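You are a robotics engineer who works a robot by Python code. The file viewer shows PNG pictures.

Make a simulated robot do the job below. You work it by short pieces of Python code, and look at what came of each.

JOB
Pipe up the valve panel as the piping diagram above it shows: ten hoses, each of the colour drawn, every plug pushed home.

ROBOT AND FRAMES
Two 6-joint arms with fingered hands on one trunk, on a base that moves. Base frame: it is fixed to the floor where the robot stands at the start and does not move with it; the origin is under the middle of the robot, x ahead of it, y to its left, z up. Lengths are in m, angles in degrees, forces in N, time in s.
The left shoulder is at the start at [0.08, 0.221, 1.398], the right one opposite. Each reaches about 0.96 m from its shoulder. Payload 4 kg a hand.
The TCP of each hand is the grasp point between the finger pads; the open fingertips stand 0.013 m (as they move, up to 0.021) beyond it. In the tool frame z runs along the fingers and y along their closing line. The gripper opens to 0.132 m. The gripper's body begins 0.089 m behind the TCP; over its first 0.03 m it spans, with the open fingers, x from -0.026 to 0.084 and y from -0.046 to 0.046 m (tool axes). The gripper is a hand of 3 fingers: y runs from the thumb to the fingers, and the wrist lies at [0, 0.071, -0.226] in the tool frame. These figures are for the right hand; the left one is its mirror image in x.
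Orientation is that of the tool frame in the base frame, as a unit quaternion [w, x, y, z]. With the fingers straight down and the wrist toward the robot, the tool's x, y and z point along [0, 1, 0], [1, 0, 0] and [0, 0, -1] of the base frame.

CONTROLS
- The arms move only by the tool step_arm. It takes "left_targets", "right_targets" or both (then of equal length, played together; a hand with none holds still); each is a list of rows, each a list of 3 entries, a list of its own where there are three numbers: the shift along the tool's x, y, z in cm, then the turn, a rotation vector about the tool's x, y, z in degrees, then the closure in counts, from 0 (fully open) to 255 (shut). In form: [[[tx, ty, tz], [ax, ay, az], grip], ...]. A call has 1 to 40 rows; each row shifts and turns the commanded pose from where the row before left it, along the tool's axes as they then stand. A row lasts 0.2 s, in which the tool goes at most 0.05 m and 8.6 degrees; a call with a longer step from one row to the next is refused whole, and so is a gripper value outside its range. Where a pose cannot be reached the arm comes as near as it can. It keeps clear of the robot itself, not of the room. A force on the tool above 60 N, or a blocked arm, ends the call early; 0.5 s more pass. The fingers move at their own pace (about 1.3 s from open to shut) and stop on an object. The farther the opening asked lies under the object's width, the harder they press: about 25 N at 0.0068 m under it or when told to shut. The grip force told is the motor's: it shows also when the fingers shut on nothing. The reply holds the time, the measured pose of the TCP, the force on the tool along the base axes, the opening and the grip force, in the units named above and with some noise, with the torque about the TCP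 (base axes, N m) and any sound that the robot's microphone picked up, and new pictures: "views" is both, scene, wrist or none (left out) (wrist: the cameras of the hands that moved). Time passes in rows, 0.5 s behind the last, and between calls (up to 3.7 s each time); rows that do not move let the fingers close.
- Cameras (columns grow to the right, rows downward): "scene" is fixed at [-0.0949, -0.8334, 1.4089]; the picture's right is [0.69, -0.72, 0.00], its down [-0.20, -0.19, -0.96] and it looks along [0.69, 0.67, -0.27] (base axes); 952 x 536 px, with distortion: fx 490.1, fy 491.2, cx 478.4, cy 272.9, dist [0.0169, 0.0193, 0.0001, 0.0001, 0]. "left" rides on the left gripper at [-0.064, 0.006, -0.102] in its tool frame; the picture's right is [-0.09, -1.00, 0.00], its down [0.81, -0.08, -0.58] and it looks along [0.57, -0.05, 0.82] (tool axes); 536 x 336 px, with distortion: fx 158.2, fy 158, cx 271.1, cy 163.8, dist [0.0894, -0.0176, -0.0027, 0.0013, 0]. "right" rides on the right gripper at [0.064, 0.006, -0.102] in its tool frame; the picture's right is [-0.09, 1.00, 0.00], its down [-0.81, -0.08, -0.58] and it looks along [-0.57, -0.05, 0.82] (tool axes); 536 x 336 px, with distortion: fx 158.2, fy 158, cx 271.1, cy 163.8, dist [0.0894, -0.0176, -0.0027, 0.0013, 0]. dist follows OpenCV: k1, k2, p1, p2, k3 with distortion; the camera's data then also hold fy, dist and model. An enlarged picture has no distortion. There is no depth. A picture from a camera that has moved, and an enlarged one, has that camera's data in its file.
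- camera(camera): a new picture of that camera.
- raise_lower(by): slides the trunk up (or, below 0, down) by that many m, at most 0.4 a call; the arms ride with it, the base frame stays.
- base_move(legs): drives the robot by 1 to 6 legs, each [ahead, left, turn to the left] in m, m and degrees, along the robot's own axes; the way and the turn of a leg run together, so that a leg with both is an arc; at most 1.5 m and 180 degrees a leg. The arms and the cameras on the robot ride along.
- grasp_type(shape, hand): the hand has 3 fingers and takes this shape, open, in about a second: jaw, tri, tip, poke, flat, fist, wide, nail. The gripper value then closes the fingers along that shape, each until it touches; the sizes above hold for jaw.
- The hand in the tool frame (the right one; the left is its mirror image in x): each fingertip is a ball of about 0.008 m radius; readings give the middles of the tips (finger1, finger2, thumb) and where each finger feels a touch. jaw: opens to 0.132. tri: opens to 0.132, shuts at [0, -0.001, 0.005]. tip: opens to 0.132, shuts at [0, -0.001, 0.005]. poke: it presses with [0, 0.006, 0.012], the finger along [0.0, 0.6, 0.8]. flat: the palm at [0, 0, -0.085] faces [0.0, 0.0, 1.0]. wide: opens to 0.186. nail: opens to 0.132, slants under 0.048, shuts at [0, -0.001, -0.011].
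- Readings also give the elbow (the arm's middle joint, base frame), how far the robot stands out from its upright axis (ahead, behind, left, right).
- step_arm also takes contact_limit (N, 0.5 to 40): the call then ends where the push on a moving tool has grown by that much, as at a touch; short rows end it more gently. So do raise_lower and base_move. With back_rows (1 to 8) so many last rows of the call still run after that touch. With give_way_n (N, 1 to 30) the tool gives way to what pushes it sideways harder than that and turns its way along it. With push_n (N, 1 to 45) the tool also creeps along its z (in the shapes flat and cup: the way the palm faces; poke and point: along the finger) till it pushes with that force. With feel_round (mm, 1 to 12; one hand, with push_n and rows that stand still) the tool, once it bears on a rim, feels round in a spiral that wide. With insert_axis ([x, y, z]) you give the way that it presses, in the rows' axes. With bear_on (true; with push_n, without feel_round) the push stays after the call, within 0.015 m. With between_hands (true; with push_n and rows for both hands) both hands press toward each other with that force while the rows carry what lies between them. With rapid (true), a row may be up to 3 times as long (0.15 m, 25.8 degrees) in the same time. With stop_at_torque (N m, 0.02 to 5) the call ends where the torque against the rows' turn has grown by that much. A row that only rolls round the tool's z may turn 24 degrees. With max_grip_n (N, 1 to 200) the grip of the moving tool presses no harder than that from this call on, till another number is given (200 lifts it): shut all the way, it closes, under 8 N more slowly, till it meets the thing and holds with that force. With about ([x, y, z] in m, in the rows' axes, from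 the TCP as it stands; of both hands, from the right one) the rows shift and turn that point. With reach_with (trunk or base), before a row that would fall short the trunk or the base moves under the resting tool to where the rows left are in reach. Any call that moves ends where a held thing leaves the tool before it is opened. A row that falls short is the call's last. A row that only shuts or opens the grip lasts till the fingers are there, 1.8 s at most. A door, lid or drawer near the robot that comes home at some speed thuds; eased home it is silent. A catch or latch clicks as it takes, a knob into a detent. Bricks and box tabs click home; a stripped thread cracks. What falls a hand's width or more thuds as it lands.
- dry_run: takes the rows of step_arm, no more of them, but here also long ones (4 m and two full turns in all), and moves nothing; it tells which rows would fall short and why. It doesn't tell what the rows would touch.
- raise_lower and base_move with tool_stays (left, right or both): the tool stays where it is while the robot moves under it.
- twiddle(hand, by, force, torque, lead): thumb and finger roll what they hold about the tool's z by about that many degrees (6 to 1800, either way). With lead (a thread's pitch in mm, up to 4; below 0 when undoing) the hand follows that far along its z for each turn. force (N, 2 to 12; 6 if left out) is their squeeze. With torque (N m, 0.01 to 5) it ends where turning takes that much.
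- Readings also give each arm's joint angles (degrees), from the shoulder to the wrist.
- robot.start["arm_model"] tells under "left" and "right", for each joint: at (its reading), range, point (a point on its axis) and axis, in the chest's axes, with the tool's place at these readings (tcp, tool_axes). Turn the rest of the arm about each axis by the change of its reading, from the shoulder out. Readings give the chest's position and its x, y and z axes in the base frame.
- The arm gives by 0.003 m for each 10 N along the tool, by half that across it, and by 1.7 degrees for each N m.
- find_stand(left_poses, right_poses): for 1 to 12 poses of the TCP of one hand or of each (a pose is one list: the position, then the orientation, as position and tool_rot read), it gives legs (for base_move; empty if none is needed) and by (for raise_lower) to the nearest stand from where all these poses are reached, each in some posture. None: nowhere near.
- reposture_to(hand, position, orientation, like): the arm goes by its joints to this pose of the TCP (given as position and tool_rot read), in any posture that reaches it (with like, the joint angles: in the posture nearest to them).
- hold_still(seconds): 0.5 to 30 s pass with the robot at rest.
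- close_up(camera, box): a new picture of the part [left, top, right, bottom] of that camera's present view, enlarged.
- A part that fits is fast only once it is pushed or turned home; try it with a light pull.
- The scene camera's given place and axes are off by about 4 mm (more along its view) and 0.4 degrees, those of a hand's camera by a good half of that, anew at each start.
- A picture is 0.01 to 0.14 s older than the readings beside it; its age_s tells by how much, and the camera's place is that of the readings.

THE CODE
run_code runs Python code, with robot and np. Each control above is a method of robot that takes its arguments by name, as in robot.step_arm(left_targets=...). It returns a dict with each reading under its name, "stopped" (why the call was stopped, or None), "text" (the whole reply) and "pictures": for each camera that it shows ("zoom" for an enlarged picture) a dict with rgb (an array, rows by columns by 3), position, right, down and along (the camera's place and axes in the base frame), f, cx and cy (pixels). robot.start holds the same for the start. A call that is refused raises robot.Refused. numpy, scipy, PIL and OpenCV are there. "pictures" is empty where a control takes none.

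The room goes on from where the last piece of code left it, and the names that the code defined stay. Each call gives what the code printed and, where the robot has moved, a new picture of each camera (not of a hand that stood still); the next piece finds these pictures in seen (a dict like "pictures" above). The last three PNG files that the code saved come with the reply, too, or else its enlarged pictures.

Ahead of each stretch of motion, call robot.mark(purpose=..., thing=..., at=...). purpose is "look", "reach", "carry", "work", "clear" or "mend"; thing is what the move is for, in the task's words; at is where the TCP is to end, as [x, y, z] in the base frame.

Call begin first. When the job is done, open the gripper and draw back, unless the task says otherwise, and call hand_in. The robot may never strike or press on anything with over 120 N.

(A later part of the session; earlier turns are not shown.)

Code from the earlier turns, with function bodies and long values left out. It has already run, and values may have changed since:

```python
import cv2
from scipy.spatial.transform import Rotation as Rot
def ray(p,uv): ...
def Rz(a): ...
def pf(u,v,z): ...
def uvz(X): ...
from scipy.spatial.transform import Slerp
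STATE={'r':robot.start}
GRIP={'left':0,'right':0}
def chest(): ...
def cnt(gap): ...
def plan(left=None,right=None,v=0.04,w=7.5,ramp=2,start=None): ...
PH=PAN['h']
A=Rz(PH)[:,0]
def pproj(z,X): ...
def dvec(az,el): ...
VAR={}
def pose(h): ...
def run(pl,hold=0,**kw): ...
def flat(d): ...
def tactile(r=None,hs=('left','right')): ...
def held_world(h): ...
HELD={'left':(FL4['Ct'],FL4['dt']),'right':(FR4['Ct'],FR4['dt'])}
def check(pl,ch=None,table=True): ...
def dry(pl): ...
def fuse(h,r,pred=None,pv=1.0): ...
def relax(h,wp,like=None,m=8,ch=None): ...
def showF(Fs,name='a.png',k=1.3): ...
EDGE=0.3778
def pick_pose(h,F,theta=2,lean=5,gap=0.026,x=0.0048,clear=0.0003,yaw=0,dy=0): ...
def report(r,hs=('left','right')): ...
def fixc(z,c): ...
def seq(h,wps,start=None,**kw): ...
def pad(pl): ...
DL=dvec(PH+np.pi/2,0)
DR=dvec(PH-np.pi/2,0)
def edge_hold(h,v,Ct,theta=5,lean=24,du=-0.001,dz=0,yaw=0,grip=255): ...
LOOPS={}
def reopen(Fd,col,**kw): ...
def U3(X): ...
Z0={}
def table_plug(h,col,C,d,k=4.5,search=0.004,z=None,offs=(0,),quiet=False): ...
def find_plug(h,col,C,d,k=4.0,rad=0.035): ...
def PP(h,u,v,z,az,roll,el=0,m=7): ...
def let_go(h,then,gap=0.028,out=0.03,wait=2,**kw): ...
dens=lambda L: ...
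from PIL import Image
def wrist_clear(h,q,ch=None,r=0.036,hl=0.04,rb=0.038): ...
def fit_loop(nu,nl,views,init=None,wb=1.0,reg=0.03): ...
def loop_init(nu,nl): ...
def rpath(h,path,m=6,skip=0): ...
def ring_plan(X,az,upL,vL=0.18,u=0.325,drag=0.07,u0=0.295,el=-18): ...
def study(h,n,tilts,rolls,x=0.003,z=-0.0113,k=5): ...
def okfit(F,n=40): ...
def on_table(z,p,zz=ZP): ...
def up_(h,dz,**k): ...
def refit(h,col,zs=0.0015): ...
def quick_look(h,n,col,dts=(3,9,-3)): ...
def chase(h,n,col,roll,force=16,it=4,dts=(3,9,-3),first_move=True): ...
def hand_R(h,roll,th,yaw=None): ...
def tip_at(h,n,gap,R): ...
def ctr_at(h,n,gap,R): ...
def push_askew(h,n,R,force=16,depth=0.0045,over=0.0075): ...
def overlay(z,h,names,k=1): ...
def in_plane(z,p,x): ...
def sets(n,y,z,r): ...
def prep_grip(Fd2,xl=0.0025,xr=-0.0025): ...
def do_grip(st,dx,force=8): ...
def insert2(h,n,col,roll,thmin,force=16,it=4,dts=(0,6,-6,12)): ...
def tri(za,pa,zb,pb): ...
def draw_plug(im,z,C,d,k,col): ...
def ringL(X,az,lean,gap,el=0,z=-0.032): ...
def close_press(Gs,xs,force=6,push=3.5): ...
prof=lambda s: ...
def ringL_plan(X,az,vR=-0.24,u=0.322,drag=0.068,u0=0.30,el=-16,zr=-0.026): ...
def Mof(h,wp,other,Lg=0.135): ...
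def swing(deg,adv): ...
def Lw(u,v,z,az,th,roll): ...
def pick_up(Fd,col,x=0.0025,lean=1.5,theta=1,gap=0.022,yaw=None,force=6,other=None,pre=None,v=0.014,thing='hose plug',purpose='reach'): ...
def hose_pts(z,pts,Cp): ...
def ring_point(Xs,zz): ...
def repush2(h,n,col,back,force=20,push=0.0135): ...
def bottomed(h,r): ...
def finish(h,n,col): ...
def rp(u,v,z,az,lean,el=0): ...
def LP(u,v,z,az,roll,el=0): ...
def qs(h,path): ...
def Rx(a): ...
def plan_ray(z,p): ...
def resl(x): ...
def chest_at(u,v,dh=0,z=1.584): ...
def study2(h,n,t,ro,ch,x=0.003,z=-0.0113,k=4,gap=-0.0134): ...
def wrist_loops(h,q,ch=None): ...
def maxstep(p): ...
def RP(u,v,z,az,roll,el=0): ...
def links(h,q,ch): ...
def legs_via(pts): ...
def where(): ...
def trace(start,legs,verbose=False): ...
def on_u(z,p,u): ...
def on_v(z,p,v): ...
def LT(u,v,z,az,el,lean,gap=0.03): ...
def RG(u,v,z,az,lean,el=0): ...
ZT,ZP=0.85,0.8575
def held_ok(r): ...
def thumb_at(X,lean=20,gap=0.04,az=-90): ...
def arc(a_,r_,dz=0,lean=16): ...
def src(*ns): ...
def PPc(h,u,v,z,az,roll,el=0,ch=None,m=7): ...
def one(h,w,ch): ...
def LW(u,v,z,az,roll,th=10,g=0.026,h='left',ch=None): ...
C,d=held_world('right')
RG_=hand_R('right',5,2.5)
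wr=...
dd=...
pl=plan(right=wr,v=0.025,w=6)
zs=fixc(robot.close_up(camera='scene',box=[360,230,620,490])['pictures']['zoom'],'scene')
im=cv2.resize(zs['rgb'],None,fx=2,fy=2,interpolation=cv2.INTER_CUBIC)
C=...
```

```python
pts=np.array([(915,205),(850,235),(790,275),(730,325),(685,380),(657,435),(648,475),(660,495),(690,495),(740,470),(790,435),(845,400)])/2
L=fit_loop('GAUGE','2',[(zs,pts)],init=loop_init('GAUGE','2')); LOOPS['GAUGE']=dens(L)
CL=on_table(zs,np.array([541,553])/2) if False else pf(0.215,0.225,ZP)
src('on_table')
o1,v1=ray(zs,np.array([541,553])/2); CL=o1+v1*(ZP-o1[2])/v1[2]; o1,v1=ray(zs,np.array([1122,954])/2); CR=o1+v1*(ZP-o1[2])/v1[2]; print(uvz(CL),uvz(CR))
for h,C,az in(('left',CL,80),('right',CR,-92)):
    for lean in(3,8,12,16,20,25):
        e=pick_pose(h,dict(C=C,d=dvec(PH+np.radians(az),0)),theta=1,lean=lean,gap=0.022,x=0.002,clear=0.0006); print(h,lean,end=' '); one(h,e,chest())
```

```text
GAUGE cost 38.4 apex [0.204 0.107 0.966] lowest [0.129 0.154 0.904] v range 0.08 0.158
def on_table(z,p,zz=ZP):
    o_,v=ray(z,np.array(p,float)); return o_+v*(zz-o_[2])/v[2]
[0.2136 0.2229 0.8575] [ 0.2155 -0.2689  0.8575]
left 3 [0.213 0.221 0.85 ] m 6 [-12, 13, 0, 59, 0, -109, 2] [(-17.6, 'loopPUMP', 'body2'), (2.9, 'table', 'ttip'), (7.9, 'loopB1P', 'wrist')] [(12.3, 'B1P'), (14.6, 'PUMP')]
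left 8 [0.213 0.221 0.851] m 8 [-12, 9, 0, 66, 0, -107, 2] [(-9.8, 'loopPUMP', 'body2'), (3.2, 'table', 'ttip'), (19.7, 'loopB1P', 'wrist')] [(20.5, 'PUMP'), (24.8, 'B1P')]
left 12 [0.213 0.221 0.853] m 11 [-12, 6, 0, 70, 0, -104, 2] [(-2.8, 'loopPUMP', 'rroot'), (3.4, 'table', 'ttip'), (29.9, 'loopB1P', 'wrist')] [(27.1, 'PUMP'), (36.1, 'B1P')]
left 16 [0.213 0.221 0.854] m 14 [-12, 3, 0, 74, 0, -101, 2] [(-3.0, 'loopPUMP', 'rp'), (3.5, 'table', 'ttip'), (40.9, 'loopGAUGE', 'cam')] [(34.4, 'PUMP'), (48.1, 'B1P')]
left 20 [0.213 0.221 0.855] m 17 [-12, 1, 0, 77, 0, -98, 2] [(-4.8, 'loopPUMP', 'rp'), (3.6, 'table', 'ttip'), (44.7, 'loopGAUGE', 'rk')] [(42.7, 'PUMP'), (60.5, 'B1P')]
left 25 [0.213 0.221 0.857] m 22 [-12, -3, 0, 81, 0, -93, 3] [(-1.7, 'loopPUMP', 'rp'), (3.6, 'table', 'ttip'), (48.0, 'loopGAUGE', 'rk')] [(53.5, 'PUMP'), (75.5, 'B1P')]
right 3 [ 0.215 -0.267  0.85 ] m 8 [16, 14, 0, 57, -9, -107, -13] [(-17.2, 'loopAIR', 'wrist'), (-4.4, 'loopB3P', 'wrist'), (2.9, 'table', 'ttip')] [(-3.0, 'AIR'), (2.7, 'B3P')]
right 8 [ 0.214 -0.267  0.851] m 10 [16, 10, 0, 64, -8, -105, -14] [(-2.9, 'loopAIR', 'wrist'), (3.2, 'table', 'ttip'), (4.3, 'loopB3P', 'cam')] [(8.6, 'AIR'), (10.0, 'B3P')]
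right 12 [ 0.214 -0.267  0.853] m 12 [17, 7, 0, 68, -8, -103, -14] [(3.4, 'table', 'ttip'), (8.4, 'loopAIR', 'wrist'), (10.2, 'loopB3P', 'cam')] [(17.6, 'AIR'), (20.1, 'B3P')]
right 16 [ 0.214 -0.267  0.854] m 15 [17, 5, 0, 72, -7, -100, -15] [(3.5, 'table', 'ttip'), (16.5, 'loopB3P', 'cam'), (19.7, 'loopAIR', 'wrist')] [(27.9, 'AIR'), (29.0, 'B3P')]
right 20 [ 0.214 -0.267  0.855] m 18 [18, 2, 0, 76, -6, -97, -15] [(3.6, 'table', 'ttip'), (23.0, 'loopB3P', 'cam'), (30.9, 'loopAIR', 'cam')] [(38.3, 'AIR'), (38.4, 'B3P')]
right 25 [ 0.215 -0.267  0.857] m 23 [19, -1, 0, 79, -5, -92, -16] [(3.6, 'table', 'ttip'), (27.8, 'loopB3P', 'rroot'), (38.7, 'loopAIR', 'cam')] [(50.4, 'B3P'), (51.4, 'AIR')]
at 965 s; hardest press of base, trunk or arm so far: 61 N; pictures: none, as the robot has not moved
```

```python
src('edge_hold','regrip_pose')
dL=dvec(PH+np.radians(80),0); dR=dvec(PH+np.radians(-92),0)
hl=LW(0.222,0.262,0.882,80,15,2,0.028); hr=LW(0.226,-0.282,0.886,-92,15,2,0.028,'right')
Rr=let_go('right',[LW(0.115,0.07,1.135,-8,8,8,0.022,'right'),LW(0.235,-0.06,1.11,-45,20,8,0.026,'right'),LW(0.285,-0.235,0.99,-82,22,4,0.028,'right'),hr],gap=0.019,out=0.035,v=0.042,w=7.5)
Rr=rpath('right',Rr,m=4,skip=4)
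Lh=seq('left',[LW(0.232,0.305,0.91,70,26,3,0.028),hl],v=0.012,w=3); Lh=[Lh[0]]*(len(Rr)-len(Lh))+Lh
pl=pad({'left':Lh,'right':Rr}); check(pl); print([maxstep(p) for p in pl.values()])
for w in Rr[1:]: one('right',w,chest())
one('left',hl,chest())
```

```text
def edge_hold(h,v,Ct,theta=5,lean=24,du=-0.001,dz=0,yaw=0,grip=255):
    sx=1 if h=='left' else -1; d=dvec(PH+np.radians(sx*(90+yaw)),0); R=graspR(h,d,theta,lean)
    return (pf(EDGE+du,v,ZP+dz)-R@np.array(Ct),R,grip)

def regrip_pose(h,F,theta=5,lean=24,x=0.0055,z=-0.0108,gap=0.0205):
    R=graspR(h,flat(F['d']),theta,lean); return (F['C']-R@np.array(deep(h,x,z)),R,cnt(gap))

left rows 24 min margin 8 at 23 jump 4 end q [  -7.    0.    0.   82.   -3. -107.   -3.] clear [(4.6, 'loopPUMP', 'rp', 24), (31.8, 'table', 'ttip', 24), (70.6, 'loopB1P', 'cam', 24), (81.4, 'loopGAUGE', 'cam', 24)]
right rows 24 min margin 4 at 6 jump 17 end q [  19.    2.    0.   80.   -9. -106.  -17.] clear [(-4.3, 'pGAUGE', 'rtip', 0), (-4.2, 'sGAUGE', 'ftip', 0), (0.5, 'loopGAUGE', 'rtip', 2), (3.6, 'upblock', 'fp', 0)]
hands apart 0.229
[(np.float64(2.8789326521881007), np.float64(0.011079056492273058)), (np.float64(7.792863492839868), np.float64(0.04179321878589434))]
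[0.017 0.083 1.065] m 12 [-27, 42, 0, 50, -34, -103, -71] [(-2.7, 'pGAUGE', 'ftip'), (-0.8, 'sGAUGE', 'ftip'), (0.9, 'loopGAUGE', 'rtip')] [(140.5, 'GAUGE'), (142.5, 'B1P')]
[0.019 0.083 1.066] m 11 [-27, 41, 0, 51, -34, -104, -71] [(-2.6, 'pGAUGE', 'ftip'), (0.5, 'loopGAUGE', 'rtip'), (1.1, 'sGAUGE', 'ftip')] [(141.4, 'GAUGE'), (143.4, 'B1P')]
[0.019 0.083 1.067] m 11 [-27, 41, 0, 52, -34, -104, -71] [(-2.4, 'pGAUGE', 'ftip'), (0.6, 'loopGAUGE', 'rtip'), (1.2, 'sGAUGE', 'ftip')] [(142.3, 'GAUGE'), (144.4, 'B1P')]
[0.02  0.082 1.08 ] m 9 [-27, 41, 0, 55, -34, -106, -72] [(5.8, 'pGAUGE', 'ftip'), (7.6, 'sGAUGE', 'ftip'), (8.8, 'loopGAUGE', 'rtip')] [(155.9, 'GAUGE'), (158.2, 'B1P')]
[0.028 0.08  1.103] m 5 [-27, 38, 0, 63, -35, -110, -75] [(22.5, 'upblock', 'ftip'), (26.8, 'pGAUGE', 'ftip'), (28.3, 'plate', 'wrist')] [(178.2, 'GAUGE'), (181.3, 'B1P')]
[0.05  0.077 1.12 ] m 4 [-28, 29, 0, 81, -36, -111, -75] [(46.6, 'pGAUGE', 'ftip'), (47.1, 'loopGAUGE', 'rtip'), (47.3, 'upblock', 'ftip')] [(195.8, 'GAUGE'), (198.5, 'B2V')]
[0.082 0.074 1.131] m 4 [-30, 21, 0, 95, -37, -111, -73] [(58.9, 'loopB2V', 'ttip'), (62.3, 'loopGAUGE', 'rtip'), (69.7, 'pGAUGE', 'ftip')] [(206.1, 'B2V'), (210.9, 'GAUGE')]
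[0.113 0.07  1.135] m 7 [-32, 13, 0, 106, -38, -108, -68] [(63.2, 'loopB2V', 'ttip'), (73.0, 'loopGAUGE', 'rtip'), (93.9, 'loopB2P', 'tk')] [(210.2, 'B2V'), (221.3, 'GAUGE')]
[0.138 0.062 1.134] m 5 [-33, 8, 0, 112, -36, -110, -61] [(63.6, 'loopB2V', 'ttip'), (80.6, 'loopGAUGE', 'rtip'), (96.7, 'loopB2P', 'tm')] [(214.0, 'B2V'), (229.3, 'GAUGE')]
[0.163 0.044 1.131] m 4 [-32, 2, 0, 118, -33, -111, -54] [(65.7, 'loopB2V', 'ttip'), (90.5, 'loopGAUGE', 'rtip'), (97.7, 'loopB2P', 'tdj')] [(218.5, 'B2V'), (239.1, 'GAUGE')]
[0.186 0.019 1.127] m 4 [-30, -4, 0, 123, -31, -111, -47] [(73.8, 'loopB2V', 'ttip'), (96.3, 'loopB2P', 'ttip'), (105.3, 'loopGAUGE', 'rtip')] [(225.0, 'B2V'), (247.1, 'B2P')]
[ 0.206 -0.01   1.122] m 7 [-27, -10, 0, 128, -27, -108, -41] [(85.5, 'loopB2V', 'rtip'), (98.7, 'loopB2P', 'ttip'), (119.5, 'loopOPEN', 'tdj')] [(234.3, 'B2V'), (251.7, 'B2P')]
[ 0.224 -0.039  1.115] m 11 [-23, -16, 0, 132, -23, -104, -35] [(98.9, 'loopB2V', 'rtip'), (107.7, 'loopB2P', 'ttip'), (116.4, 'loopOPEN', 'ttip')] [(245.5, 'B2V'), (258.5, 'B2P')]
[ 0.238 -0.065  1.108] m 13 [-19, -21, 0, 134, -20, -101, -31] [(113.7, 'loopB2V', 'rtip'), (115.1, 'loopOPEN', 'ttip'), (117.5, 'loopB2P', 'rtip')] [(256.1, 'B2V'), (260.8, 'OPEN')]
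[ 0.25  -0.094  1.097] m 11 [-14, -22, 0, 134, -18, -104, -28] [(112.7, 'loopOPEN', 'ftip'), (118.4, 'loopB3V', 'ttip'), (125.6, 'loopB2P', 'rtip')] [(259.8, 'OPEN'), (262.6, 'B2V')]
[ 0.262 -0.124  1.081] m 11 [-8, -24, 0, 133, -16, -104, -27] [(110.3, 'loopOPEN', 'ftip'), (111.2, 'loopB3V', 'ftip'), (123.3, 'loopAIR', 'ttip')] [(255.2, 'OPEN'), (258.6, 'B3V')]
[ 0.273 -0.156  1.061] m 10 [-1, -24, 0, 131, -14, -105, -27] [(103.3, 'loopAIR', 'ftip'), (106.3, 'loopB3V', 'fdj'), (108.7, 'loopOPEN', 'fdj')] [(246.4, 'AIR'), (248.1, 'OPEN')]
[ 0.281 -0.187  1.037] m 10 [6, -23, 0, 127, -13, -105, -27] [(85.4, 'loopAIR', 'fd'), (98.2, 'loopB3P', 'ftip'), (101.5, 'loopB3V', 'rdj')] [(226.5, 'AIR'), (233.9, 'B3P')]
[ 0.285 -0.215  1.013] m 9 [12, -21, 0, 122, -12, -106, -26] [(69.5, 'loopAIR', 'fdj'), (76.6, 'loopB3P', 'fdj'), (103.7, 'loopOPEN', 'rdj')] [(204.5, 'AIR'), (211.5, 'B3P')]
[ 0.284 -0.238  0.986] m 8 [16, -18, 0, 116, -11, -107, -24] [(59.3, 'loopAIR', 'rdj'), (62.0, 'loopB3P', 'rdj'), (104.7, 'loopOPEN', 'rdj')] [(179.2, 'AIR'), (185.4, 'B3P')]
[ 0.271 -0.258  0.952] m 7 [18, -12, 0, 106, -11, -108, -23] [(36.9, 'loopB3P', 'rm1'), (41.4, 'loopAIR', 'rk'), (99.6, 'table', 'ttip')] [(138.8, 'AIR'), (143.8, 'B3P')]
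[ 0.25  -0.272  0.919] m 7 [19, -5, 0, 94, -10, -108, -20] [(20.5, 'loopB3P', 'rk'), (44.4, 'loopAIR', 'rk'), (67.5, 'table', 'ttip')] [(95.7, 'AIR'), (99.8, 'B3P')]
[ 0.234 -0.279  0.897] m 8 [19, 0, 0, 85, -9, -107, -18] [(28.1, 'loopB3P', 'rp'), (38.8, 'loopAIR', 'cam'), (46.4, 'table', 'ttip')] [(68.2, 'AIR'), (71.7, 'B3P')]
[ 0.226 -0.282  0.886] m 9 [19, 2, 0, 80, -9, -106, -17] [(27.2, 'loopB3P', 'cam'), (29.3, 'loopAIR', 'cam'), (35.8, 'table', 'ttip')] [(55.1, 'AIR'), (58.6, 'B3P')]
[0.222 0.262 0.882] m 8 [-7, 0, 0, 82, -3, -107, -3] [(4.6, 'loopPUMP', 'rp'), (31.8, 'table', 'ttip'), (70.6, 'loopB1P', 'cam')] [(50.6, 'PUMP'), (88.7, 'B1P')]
at 965 s; hardest press of base, trunk or arm so far: 61 N; pictures: none, as the robot has not moved
```

```python
if dry(pl):
    robot.mark(purpose='reach',thing='last blue hose plugs',at=hr[0].round(3).tolist())
    r=run(pl)
    if not r['stopped']:
        FL=find_plug('left','B',CL,dL); FR=find_plug('right','B',CR,dR); showF([FL,FR],'m2.png')
```

```text
Traceback (most recent call last):
  File "code357", line 3, in <module>
    r=run(pl)
  File "code24", line 34, in run
    fuse(h,r,None if (r['stopped'] or 'push_n' in kw) else p[-1][0],VAR[h]+(0.006*dist)**2+0.0002**2)
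    ~~~~^^^^^^^^^^^^^^^^^^^^^^^^^^^^^^^^^^^^^^^^^^^^^^^^^^^^^^^^^^^^^^^^^^^^^^^^^^^^^^^^^^^^^^^^^^^^^
  File "code51", line 3, in fuse
    P1=np.array(r[h+'_position']); P2,R=tool_from_cam(h,raw(h)); m=(P1+P2)/2; mv=0.0009**2/2
                                        ~~~~~~~~~~~~~^^^^^^^^^^
  File "code24", line 9, in tool_from_cam
    R=orth(Rof(p)).T@CR[h]; return p['position']-R@CT[h],R
                     ~~^^^
IndexError: only integers, slices (`:`), ellipsis (`...`), numpy.newaxis (`None`) and integer or boolean arrays are valid indices
at 971 s; hardest press of base, trunk or arm so far: 61 N; pictures: scene, right, left
```

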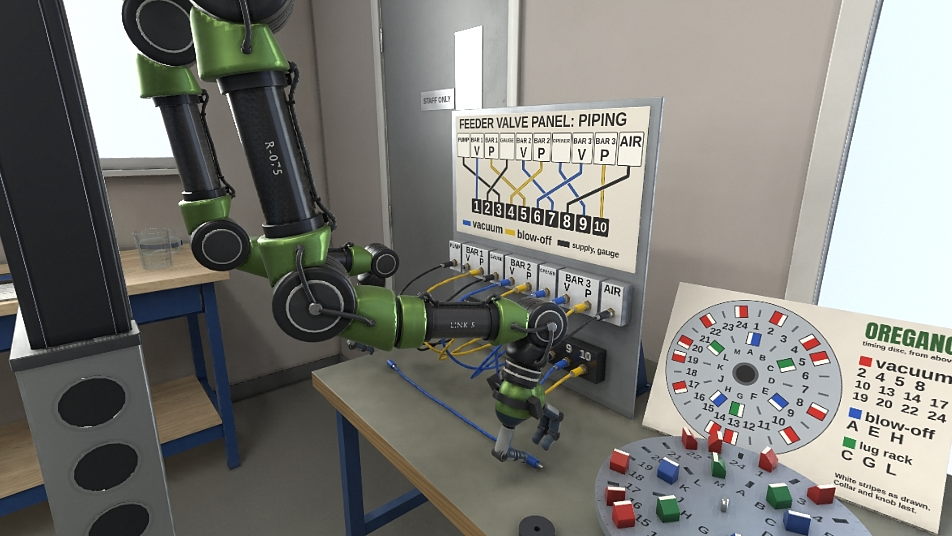

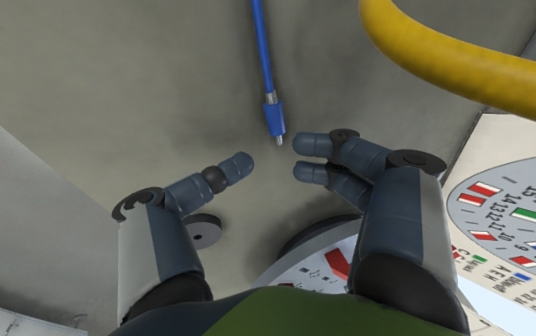

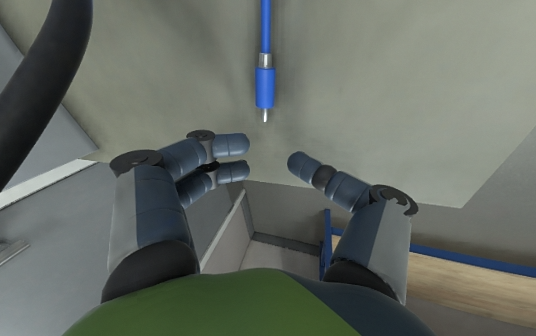

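```python
import linecache,re
plugR=CR.copy(); plugL=CL.copy()
ks=[k for k in linecache.cache if k.startswith('code')]; print(len(ks),ks[:5],ks[-5:])
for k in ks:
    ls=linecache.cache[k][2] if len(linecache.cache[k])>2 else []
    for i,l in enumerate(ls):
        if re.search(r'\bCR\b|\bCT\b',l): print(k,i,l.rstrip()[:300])
import types
def names(c):
    s=set(c.co_names)
    for k in c.co_consts:
        if isinstance(k,types.CodeType): s|=names(k)
    return s
fn={n:names(f.__code__) for n,f in list(globals().items()) if isinstance(f,types.FunctionType) and f.__code__.co_filename.startswith('code')}
for g in['CR','CL','L','T','o1','v1','dL','dR','hl','hr','one','pts','zs','im','Rr','Lh','R2','G2','RG_','chL','LW','C','d','dd','e','z','w','a','k','W','p','ks','ls','l','i','t','ro','n','u','v','hd','ch','az','lean','F','f','h','zl','zr','wl','wr','st','dx','src','names','fn','g','re','types']:
    us=[n for n,s in fn.items() if g in s]
    if us: print(g,us)
```

```text
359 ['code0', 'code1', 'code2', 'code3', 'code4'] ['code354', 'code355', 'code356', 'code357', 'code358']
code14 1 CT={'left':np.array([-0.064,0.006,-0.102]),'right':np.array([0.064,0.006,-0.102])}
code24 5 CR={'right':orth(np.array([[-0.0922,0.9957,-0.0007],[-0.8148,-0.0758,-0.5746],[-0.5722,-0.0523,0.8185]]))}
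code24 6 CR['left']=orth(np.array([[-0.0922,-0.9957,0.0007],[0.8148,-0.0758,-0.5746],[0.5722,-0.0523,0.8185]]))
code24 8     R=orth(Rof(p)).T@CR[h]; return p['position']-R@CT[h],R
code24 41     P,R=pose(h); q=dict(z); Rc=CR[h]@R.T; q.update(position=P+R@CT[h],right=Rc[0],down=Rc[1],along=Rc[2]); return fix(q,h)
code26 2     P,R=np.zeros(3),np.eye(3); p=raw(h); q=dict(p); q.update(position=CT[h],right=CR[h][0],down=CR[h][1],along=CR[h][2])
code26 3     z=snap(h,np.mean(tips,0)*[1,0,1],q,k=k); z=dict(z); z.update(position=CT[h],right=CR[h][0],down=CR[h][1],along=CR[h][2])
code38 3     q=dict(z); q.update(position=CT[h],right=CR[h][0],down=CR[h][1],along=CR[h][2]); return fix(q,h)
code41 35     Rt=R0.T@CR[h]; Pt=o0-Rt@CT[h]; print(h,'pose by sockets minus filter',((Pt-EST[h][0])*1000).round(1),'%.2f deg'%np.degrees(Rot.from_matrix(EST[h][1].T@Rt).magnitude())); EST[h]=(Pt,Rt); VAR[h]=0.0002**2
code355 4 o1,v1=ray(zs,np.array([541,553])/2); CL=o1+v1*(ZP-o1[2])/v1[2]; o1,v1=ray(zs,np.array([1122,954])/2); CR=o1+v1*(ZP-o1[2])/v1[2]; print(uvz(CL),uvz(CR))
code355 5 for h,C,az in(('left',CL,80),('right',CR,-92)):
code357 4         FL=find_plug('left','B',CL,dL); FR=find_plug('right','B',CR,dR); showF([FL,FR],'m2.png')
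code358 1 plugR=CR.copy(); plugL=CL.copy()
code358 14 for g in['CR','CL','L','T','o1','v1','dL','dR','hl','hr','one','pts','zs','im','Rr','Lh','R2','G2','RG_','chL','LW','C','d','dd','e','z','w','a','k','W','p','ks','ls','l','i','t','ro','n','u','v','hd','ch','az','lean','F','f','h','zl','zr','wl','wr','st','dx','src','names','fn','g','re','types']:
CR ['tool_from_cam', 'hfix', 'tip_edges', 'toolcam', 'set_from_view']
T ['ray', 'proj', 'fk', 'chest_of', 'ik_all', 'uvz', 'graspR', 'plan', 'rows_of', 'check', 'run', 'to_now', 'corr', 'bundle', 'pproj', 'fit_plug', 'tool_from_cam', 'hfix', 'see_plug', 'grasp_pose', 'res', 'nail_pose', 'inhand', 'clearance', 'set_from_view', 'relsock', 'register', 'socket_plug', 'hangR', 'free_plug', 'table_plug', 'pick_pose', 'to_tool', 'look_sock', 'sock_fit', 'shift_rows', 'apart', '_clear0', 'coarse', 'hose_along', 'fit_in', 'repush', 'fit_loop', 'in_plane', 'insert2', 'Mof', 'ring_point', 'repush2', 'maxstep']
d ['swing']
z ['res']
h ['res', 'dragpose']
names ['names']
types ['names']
at 971 s; hardest press of base, trunk or arm so far: 61 N; pictures: none, as the robot has not moved
```

```python
exec(''.join(linecache.cache['code24'][2][5:7]),globals()); print(CR)
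r=STATE['r']
for h in('left','right'):
    p=pl[h]; dist=np.linalg.norm(p[-1][0]-p[0][0])+0.2*Rot.from_matrix(p[0][1].T@p[-1][1]).magnitude(); fuse(h,r,p[-1][0],VAR[h]+(0.006*dist)**2+0.0002**2)
report(r,['left','right']); print(GRIP)
FL=find_plug('left','B',plugL,dL); FR=find_plug('right','B',plugR,dR); showF([FL,FR],'m2.png')
def src2(n):
    f=globals()[n]; ls=linecache.cache[f.__code__.co_filename][2]; i=f.__code__.co_firstlineno-1; out=[ls[i]]
    for l in ls[i+1:]:
        if l[:1] not in' \t': break
        out.append(l)
    print('\n'.join(x.rstrip('\n') for x in out))
src2('to_edge'); src2('push_askew'); src2('repush2')
```

```text
{'right': array([[-0.0922,  0.9957, -0.0007],
       [-0.8149, -0.0758, -0.5746],
       [-0.5722, -0.0524,  0.8184]]), 'left': array([[-0.0922, -0.9957,  0.0007],
       [ 0.8149, -0.0758, -0.5746],
       [ 0.5722, -0.0524,  0.8184]])}
t 971.1 stopped None chest z 1.5759 ['hardest press of base, trunk or arm so far: 61 N']
  left uvz [0.2217 0.2614 0.8822] F [0.1, -0.4, 0.6] M [-0.02, 0.01, -0.01] gap 0.0272 gf 0.1 q [-7, -1, 0, 84, -3, -107, -2]
  right uvz [ 0.2275 -0.2837  0.8848] F [0.1, 0.3, -0.4] M [-0.01, -0.02, -0.02] gap 0.0273 gf 0.0 q [20, 1, 0, 82, -9, -106, -18]
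{'left': 201, 'right': 201}
left table plug [0.2152 0.2196 0.8573] az 82.5 moved [-0.4 -1.1 -0.2] tool [-41.    6.5  26.2] [80] rms 0.96
right table plug [ 0.2153 -0.2688  0.8576] az -85.8 moved [-0.   2.2  0.1] tool [16.2  4.1 28.9] [88] rms 0.24
Traceback (most recent call last):
  File "code359", line 13, in <module>
    src2('to_edge'); src2('push_askew'); src2('repush2')
    ~~~~^^^^^^^^^^^
  File "code359", line 8, in src2
    f=globals()[n]; ls=linecache.cache[f.__code__.co_filename][2]; i=f.__code__.co_firstlineno-1; out=[ls[i]]
                       ~~~~~~~~~~~~~~~^^^^^^^^^^^^^^^^^^^^^^^^
KeyError: '<string>'
at 971 s; hardest press of base, trunk or arm so far: 61 N; pictures: m2.png
```

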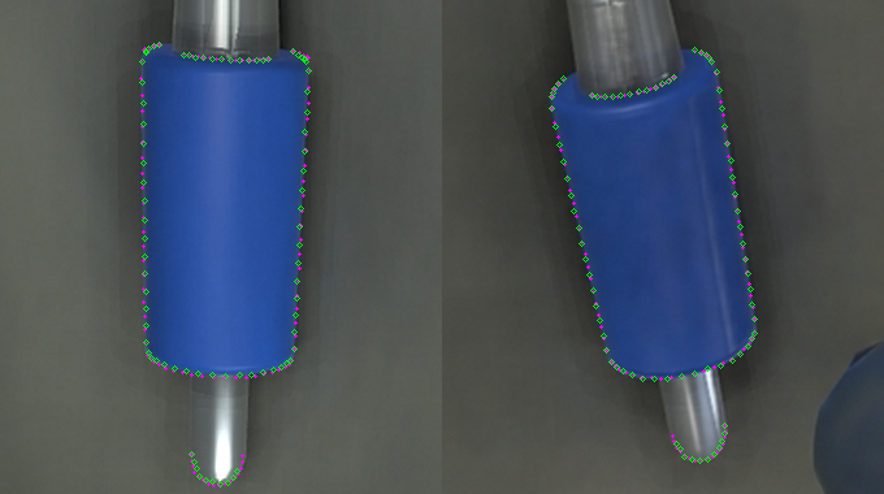

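```python
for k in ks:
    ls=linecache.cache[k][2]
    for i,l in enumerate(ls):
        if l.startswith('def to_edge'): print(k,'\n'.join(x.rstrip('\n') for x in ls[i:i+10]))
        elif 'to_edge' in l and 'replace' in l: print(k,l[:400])
eL=pick_pose('left',FL,theta=1,lean=10,gap=0.023,x=0.002,clear=0.0006); eR=pick_pose('right',FR,theta=1,lean=10,gap=0.023,x=0.002,clear=0.0006)
dl=flat(FL['d'])
wl=[(eL[0]+dl*0.024+[0,0,0.012],eL[1],cnt(0.027)),(eL[0]+dl*0.006+[0,0,0.004],eL[1],eL[2]),eL]
wr=[(eR[0]+[0,0,0.02]+flat(FR['d'])*0.006,eR[1],cnt(0.027)),(eR[0]+[0,0,0.007],eR[1],eR[2]),eR]
pl=plan(left=wl,right=wr,v=0.012,w=4,ramp=1); check(pl)
for h in pl:
    for w in pl[h]: one(h,w,chest())
```

```text
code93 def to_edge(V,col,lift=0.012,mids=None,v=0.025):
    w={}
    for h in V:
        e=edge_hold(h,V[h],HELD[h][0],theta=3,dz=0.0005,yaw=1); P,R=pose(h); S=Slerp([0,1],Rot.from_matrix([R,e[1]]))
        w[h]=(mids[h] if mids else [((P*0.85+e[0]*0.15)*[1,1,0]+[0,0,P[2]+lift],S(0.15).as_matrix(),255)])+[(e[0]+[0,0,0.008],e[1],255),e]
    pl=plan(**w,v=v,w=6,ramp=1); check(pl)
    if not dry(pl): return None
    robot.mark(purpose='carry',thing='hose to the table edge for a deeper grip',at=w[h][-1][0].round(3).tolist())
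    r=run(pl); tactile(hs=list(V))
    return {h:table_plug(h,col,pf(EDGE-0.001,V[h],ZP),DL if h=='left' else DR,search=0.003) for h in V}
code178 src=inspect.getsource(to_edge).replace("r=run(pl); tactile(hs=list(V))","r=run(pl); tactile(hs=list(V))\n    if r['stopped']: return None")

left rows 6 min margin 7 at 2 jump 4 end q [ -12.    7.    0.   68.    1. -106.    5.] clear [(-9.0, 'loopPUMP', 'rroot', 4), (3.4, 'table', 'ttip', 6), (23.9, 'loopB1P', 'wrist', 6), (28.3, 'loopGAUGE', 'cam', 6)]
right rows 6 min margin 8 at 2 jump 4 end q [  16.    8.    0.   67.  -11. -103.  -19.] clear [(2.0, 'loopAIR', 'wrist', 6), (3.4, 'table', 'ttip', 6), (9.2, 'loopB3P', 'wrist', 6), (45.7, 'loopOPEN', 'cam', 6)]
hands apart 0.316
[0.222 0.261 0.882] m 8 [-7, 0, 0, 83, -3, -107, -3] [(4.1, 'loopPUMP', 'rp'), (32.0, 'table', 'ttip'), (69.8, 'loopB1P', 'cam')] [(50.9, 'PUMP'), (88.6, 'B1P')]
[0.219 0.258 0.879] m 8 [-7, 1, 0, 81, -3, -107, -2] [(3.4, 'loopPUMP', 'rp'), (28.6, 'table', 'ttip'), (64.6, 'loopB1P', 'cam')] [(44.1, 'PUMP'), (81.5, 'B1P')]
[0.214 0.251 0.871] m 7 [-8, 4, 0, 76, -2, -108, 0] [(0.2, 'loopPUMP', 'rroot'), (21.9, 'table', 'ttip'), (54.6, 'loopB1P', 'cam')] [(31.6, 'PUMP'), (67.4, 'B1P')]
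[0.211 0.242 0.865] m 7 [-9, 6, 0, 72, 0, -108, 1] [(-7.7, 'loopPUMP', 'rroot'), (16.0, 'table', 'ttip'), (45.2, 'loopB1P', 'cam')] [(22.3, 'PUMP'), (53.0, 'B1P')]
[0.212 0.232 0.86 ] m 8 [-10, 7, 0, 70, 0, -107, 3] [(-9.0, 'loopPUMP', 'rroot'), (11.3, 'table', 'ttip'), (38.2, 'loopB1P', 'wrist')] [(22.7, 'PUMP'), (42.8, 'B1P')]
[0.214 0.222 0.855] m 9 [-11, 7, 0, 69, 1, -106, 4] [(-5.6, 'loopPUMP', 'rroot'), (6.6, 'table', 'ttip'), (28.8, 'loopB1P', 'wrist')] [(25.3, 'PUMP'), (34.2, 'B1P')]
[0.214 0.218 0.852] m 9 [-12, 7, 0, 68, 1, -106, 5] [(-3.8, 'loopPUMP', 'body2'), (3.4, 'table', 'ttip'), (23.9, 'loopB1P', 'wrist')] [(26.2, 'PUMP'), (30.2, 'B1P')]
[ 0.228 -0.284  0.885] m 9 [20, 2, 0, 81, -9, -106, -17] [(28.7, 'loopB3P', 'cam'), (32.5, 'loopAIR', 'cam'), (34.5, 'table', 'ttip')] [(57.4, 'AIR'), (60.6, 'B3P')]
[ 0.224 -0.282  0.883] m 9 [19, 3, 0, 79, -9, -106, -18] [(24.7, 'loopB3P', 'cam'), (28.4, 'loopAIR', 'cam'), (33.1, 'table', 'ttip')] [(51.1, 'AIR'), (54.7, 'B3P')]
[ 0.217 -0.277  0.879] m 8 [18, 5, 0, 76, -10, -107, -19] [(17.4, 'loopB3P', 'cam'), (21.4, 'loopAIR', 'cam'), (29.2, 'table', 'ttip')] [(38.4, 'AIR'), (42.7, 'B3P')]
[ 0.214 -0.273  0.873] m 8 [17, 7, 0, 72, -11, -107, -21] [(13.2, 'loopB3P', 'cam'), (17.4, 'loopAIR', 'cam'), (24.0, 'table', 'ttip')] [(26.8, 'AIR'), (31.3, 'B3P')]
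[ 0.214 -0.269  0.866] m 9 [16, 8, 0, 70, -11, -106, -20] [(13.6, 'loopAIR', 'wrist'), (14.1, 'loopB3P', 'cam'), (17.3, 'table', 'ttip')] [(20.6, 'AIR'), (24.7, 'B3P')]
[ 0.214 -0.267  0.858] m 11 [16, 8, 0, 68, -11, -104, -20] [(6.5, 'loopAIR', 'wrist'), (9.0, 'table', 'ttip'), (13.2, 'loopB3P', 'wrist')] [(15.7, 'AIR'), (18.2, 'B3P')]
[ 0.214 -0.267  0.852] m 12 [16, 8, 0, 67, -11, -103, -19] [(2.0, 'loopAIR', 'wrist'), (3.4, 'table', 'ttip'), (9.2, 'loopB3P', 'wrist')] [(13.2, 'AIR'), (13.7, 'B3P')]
at 971 s; hardest press of base, trunk or arm so far: 61 N; pictures: none, as the robot has not moved
```

```python
eL=pick_pose('left',FL,theta=1,lean=12,gap=0.023,x=0.002,clear=0.0006); eR=pick_pose('right',FR,theta=1,lean=11,gap=0.023,x=0.002,clear=0.0006)
eL2=pick_pose('left',FL,theta=1,lean=14,gap=0.027,x=0.002,clear=0.0006)
wl=[(eL2[0]+dl*0.024+[0,0,0.007]-A*0.002,eL2[1],cnt(0.027)),(eL[0]+dl*0.007+[0,0,0.002],eL[1],eL[2]),eL]
wr=[(eR[0]+[0,0,0.02]+flat(FR['d'])*0.006,eR[1],cnt(0.027)),(eR[0]+[0,0,0.007],eR[1],eR[2]),eR]
pl=plan(left=wl,right=wr,v=0.012,w=4,ramp=1); check(pl)
robot.mark(purpose='reach',thing='last blue hose plugs',at=eR[0].round(3).tolist())
r=run(pl)
Gs={h:table_plug(h,'B',F['C'],F['d'],search=0.003,offs=(0,-0.003,0.003)) for h,F in(('left',FL),('right',FR))}; showF(list(Gs.values()),'m2.png')
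xs={'left':0.002,'right':-0.002}
if not r['stopped'] and all(okfit(G) and abs(G['Ct'][0]-xs[h])<0.004 and abs(G['Ct'][1])<0.004 for h,G in Gs.items()):
    ok=close_press(Gs,xs,force=5); print(ok)
    G2=[table_plug(h,'B',Gs[h]['C'],Gs[h]['d'],search=0.003) for h in Gs]; showF(list(Gs.values())+G2,'m2.png')
```

```text
left rows 6 min margin 8 at 0 jump 3 end q [ -12.    6.    0.   70.    1. -104.    5.] clear [(-3.0, 'loopPUMP', 'rroot', 5), (3.5, 'table', 'ttip', 6), (28.9, 'loopB1P', 'wrist', 6), (31.2, 'loopGAUGE', 'cam', 6)]
right rows 6 min margin 9 at 0 jump 3 end q [  16.    8.    0.   68.  -11. -103.  -20.] clear [(3.5, 'table', 'ttip', 6), (5.0, 'loopAIR', 'wrist', 6), (11.9, 'loopB3P', 'wrist', 6), (46.9, 'loopOPEN', 'cam', 6)]
hands apart 0.317
t 972.8 stopped None chest z 1.576 ['hardest press of base, trunk or arm so far: 61 N']
  left uvz [0.2147 0.2169 0.8529] F [0.0, 0.3, 0.5] M [-0.01, 0.0, -0.01] gap 0.023 gf 0.0 q [-12, 5, 0, 71, 1, -104, 5]
  right uvz [ 0.2132 -0.266   0.8526] F [0.1, 0.3, 0.3] M [0.0, -0.02, 0.01] gap 0.0235 gf 0.1 q [16, 7, 0, 69, -11, -103, -20]
  err left [-0.6 -0.5  0.1] mm 0.22 deg
  err right [1.  0.8 0.2] mm 0.16 deg
left table plug [0.2154 0.219  0.8573] az 82.9 moved [-0.3 -0.5  0. ] tool [ 2.1 -0.1 -4.5] [85] rms 0.76
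right table plug [ 0.2157 -0.2684  0.8574] az -85.8 moved [-0.3  0.5 -0.1] tool [-2.3 -1.7 -5.2] [89] rms 0.26
t 975.5 stopped None chest z 1.5759 ['left_mean force: [0.04, 0.12, 2.07]', 'right_mean force: [-0.31, 0.44, 2.73]', 'hardest press of base, trunk or arm so far: 61 N']
  left uvz [0.2147 0.217  0.8512] F [-0.3, -0.5, 4.1] M [-0.01, -0.01, -0.01] gap 0.0104 gf 4.9 q [-12, 5, 0, 71, 1, -104, 5]
  right uvz [ 0.2144 -0.2664  0.8507] F [0.6, 0.9, 2.5] M [0.0, -0.03, 0.0] gap 0.009 gf 4.9 q [16, 7, 0, 69, -11, -102, -20]
  left gf 4.9 gap 0.0104 touch [[-0.0107, 0.0072, -0.0086], [0.0113, 0.0066, -0.0087], [0.0, -0.006, -0.0117]]
  right gf 4.9 gap 0.009 touch [[0.0092, 0.0076, -0.0078], [-0.0109, 0.0075, -0.0075], [-0.0003, -0.0072, -0.0106]]
[[[-0.0125, 0.0129, -0.011], [0.012, 0.0125, -0.0108], [0.0005, -0.0121, -0.0128]], [[0.0121, 0.0135, -0.0097], [-0.0124, 0.0115, -0.0109], [-0.0005, -0.0127, -0.0115]]]
True
left table plug [0.216  0.2191 0.8575] az 83.4 moved [-0.5  0.1  0.1] tool [ 2.  -0.2 -6.4] [53] rms 0.33
right table plug [ 0.2155 -0.269   0.8575] az -86.2 moved [ 0.1 -0.6  0.1] tool [-2.6  0.  -6.9] [53] rms 0.31
at 975 s; hardest press of base, trunk or arm so far: 61 N; pictures: scene, right, left, m2.png
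```

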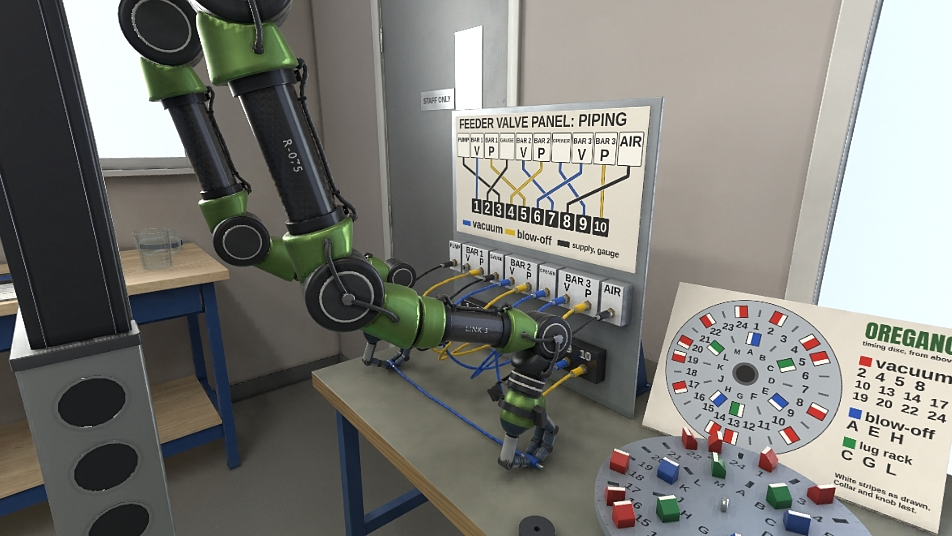

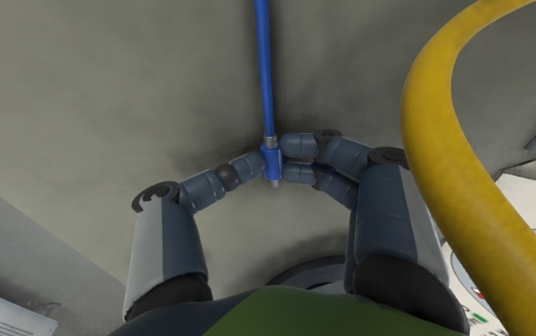

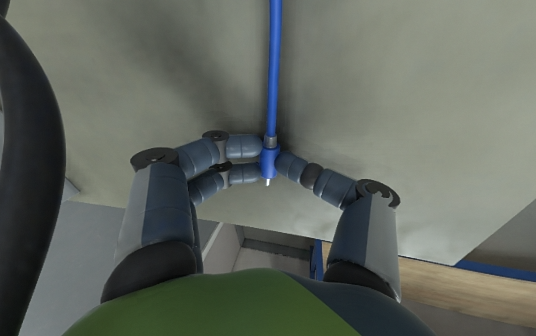

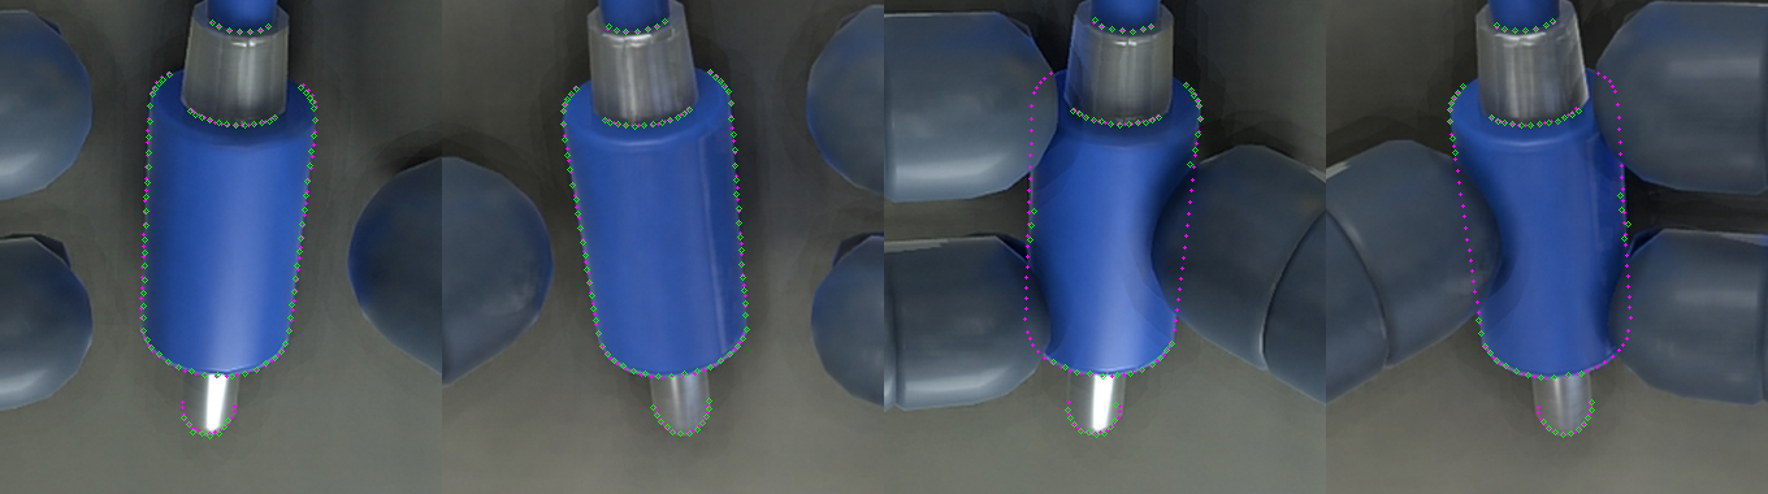

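```python
for h,G in zip(('left','right'),G2): HELD[h]=(G['Ct'],G['dt']); Z0[h]=G['Ct'][2]
V={'left':0.265,'right':0.265-0.487}; w={}
for h in V:
    e=edge_hold(h,V[h],HELD[h][0],theta=3,dz=0.0005,yaw=1,du=-0.0012); P,R=pose(h); S=Slerp([0,1],Rot.from_matrix([R,e[1]]))
    f_=lambda t,s,dz:((P*(1-t)+e[0]*t)*[1,1,0]+[0,0,P[2]+dz],S(s).as_matrix(),255)
    w[h]=[f_(0.1,0.05,0.0035),f_(0.8,0.55,0.0055),(e[0]+[0,0,0.004],e[1],255),e]
pl=plan(**w,v=0.025,w=6,ramp=1); check(pl)
robot.mark(purpose='carry',thing='blue hose to the table edge for a deeper grip',at=w['left'][-1][0].round(3).tolist())
r=run(pl); tactile()
Fd={h:table_plug(h,'B',pf(EDGE-0.001,V[h],ZP),DL if h=='left' else DR,search=0.003) for h in V}; showF(list(Fd.values()),'m2.png')
```

```text
left rows 8 min margin 10 at 1 jump 6 end q [-13. -26.   0.  99.   2. -89.  15.] clear [(-2.2, 'loopPUMP', 'rp', 0), (2.0, 'table', 'ttip', 0), (27.6, 'loopB1P', 'wrist', 0), (31.0, 'loopGAUGE', 'cam', 0)]
right rows 8 min margin 12 at 1 jump 6 end q [ 18. -25.   0.  99.  -7. -88. -14.] clear [(1.7, 'table', 'ttip', 0), (3.9, 'loopAIR', 'wrist', 0), (10.6, 'loopB3P', 'wrist', 0), (46.5, 'loopOPEN', 'cam', 0)]
hands apart 0.303
t 978.1 stopped None chest z 1.5759 ['hardest press of base, trunk or arm so far: 61 N']
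  left uvz [0.3741 0.2643 0.8514] F [-0.2, 0.1, 2.3] M [0.0, 0.01, 0.01] gap 0.0097 gf 4.8 q [-14, -26, 0, 99, 2, -89, 16]
  right uvz [ 0.3746 -0.2184  0.8513] F [0.2, 0.9, 2.0] M [-0.02, 0.02, -0.04] gap 0.0079 gf 4.8 q [18, -26, 0, 99, -7, -88, -14]
  err left [-0.2  0.9 -0.8] mm 0.06 deg
  err right [-0.7  1.5 -0.3] mm 0.30 deg
  left gf 4.8 gap 0.0097 touch [[-0.0091, 0.0077, -0.0076], [0.0096, 0.0054, -0.007], [0.0003, -0.0053, -0.0095]]
  right gf 4.8 gap 0.0079 touch [[0.0092, 0.0063, -0.0077], [-0.0107, 0.0056, -0.0071], [0.0006, -0.0062, -0.0103]]
left table plug [0.3768 0.2654 0.8574] az 93.3 moved [ 0.1  0.4 -0.1] tool [ 1.5  0.  -6.5] [51] rms 0.66
right table plug [ 0.3774 -0.2204  0.8574] az -93.4 moved [-0.5  1.6 -0.1] tool [-2.4 -0.1 -6.6] [54] rms 0.45
at 978 s; hardest press of base, trunk or arm so far: 61 N; pictures: scene, right, left, m2.png
```

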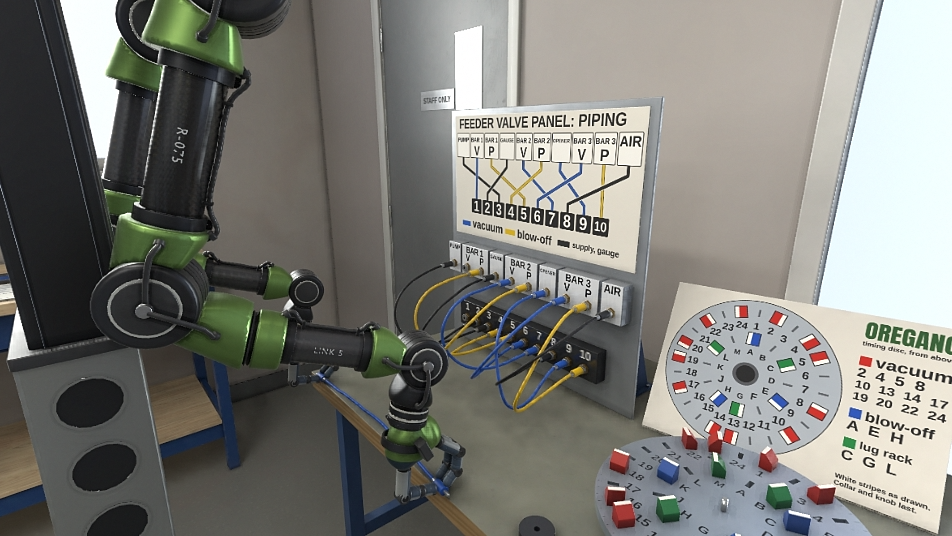

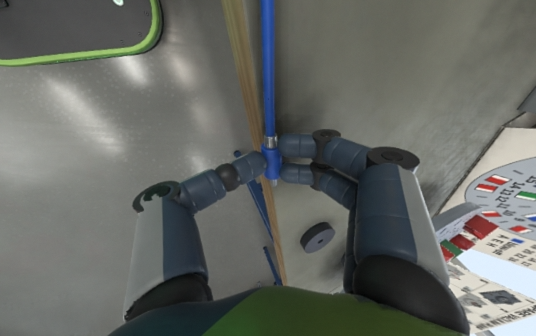

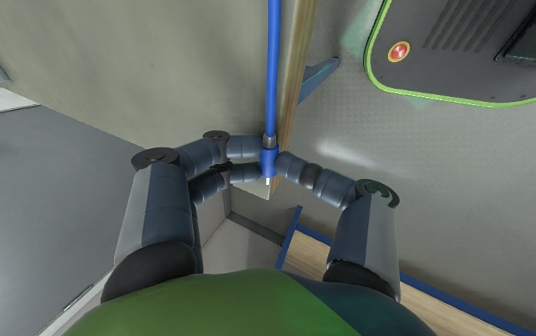

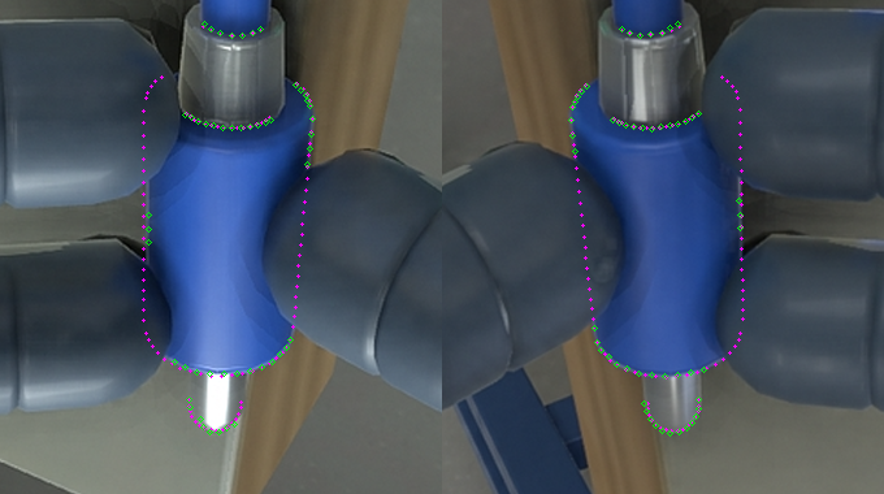

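```python
Fd2=reopen(Fd,'B',x=0.0026,theta={'left':8.5,'right':5.5},z={'left':-0.0104,'right':-0.0108},lean=26)
showF(list(Fd2.values()),'m2.png')
for h,F in Fd2.items(): print(h,(F['Ct']*1000).round(1),F['dt'].round(3),okfit(F))
```

```text
t 980.1 stopped None chest z 1.5758 ['hardest press of base, trunk or arm so far: 61 N']
  left uvz [0.3713 0.2646 0.8483] F [0.6, -0.8, 1.0] M [-0.04, -0.03, 0.0] gap 0.0202 gf 0.0 q [-20, -25, 0, 97, 0, -88, 28]
  right uvz [ 0.3713 -0.2196  0.8475] F [0.0, 0.1, -0.2] M [0.01, -0.02, -0.02] gap 0.0214 gf 0.1 q [16, -26, 0, 98, -7, -85, -7]
  err left [ 0.4 -0.1  0.6] mm 0.23 deg
  err right [ 0.2 -0.5  0.1] mm 0.41 deg
left table plug [0.3763 0.266  0.8573] az 93.8 moved [-0.1  0.6 -0.1] tool [ 3.2 -0.5 -9.9] [85] rms 0.85
right table plug [ 0.3767 -0.2213  0.8576] az -93.9 moved [-0.6 -0.8  0.2] tool [ -3.2  -0.4 -11.2] [89] rms 0.41
left [ 3.2 -0.5 -9.9] [ 0.987 -0.011  0.158] True
right [ -3.2  -0.4 -11.2] [-0.996  0.001  0.088] True
at 980 s; hardest press of base, trunk or arm so far: 61 N; pictures: scene, right, left, m2.png
```

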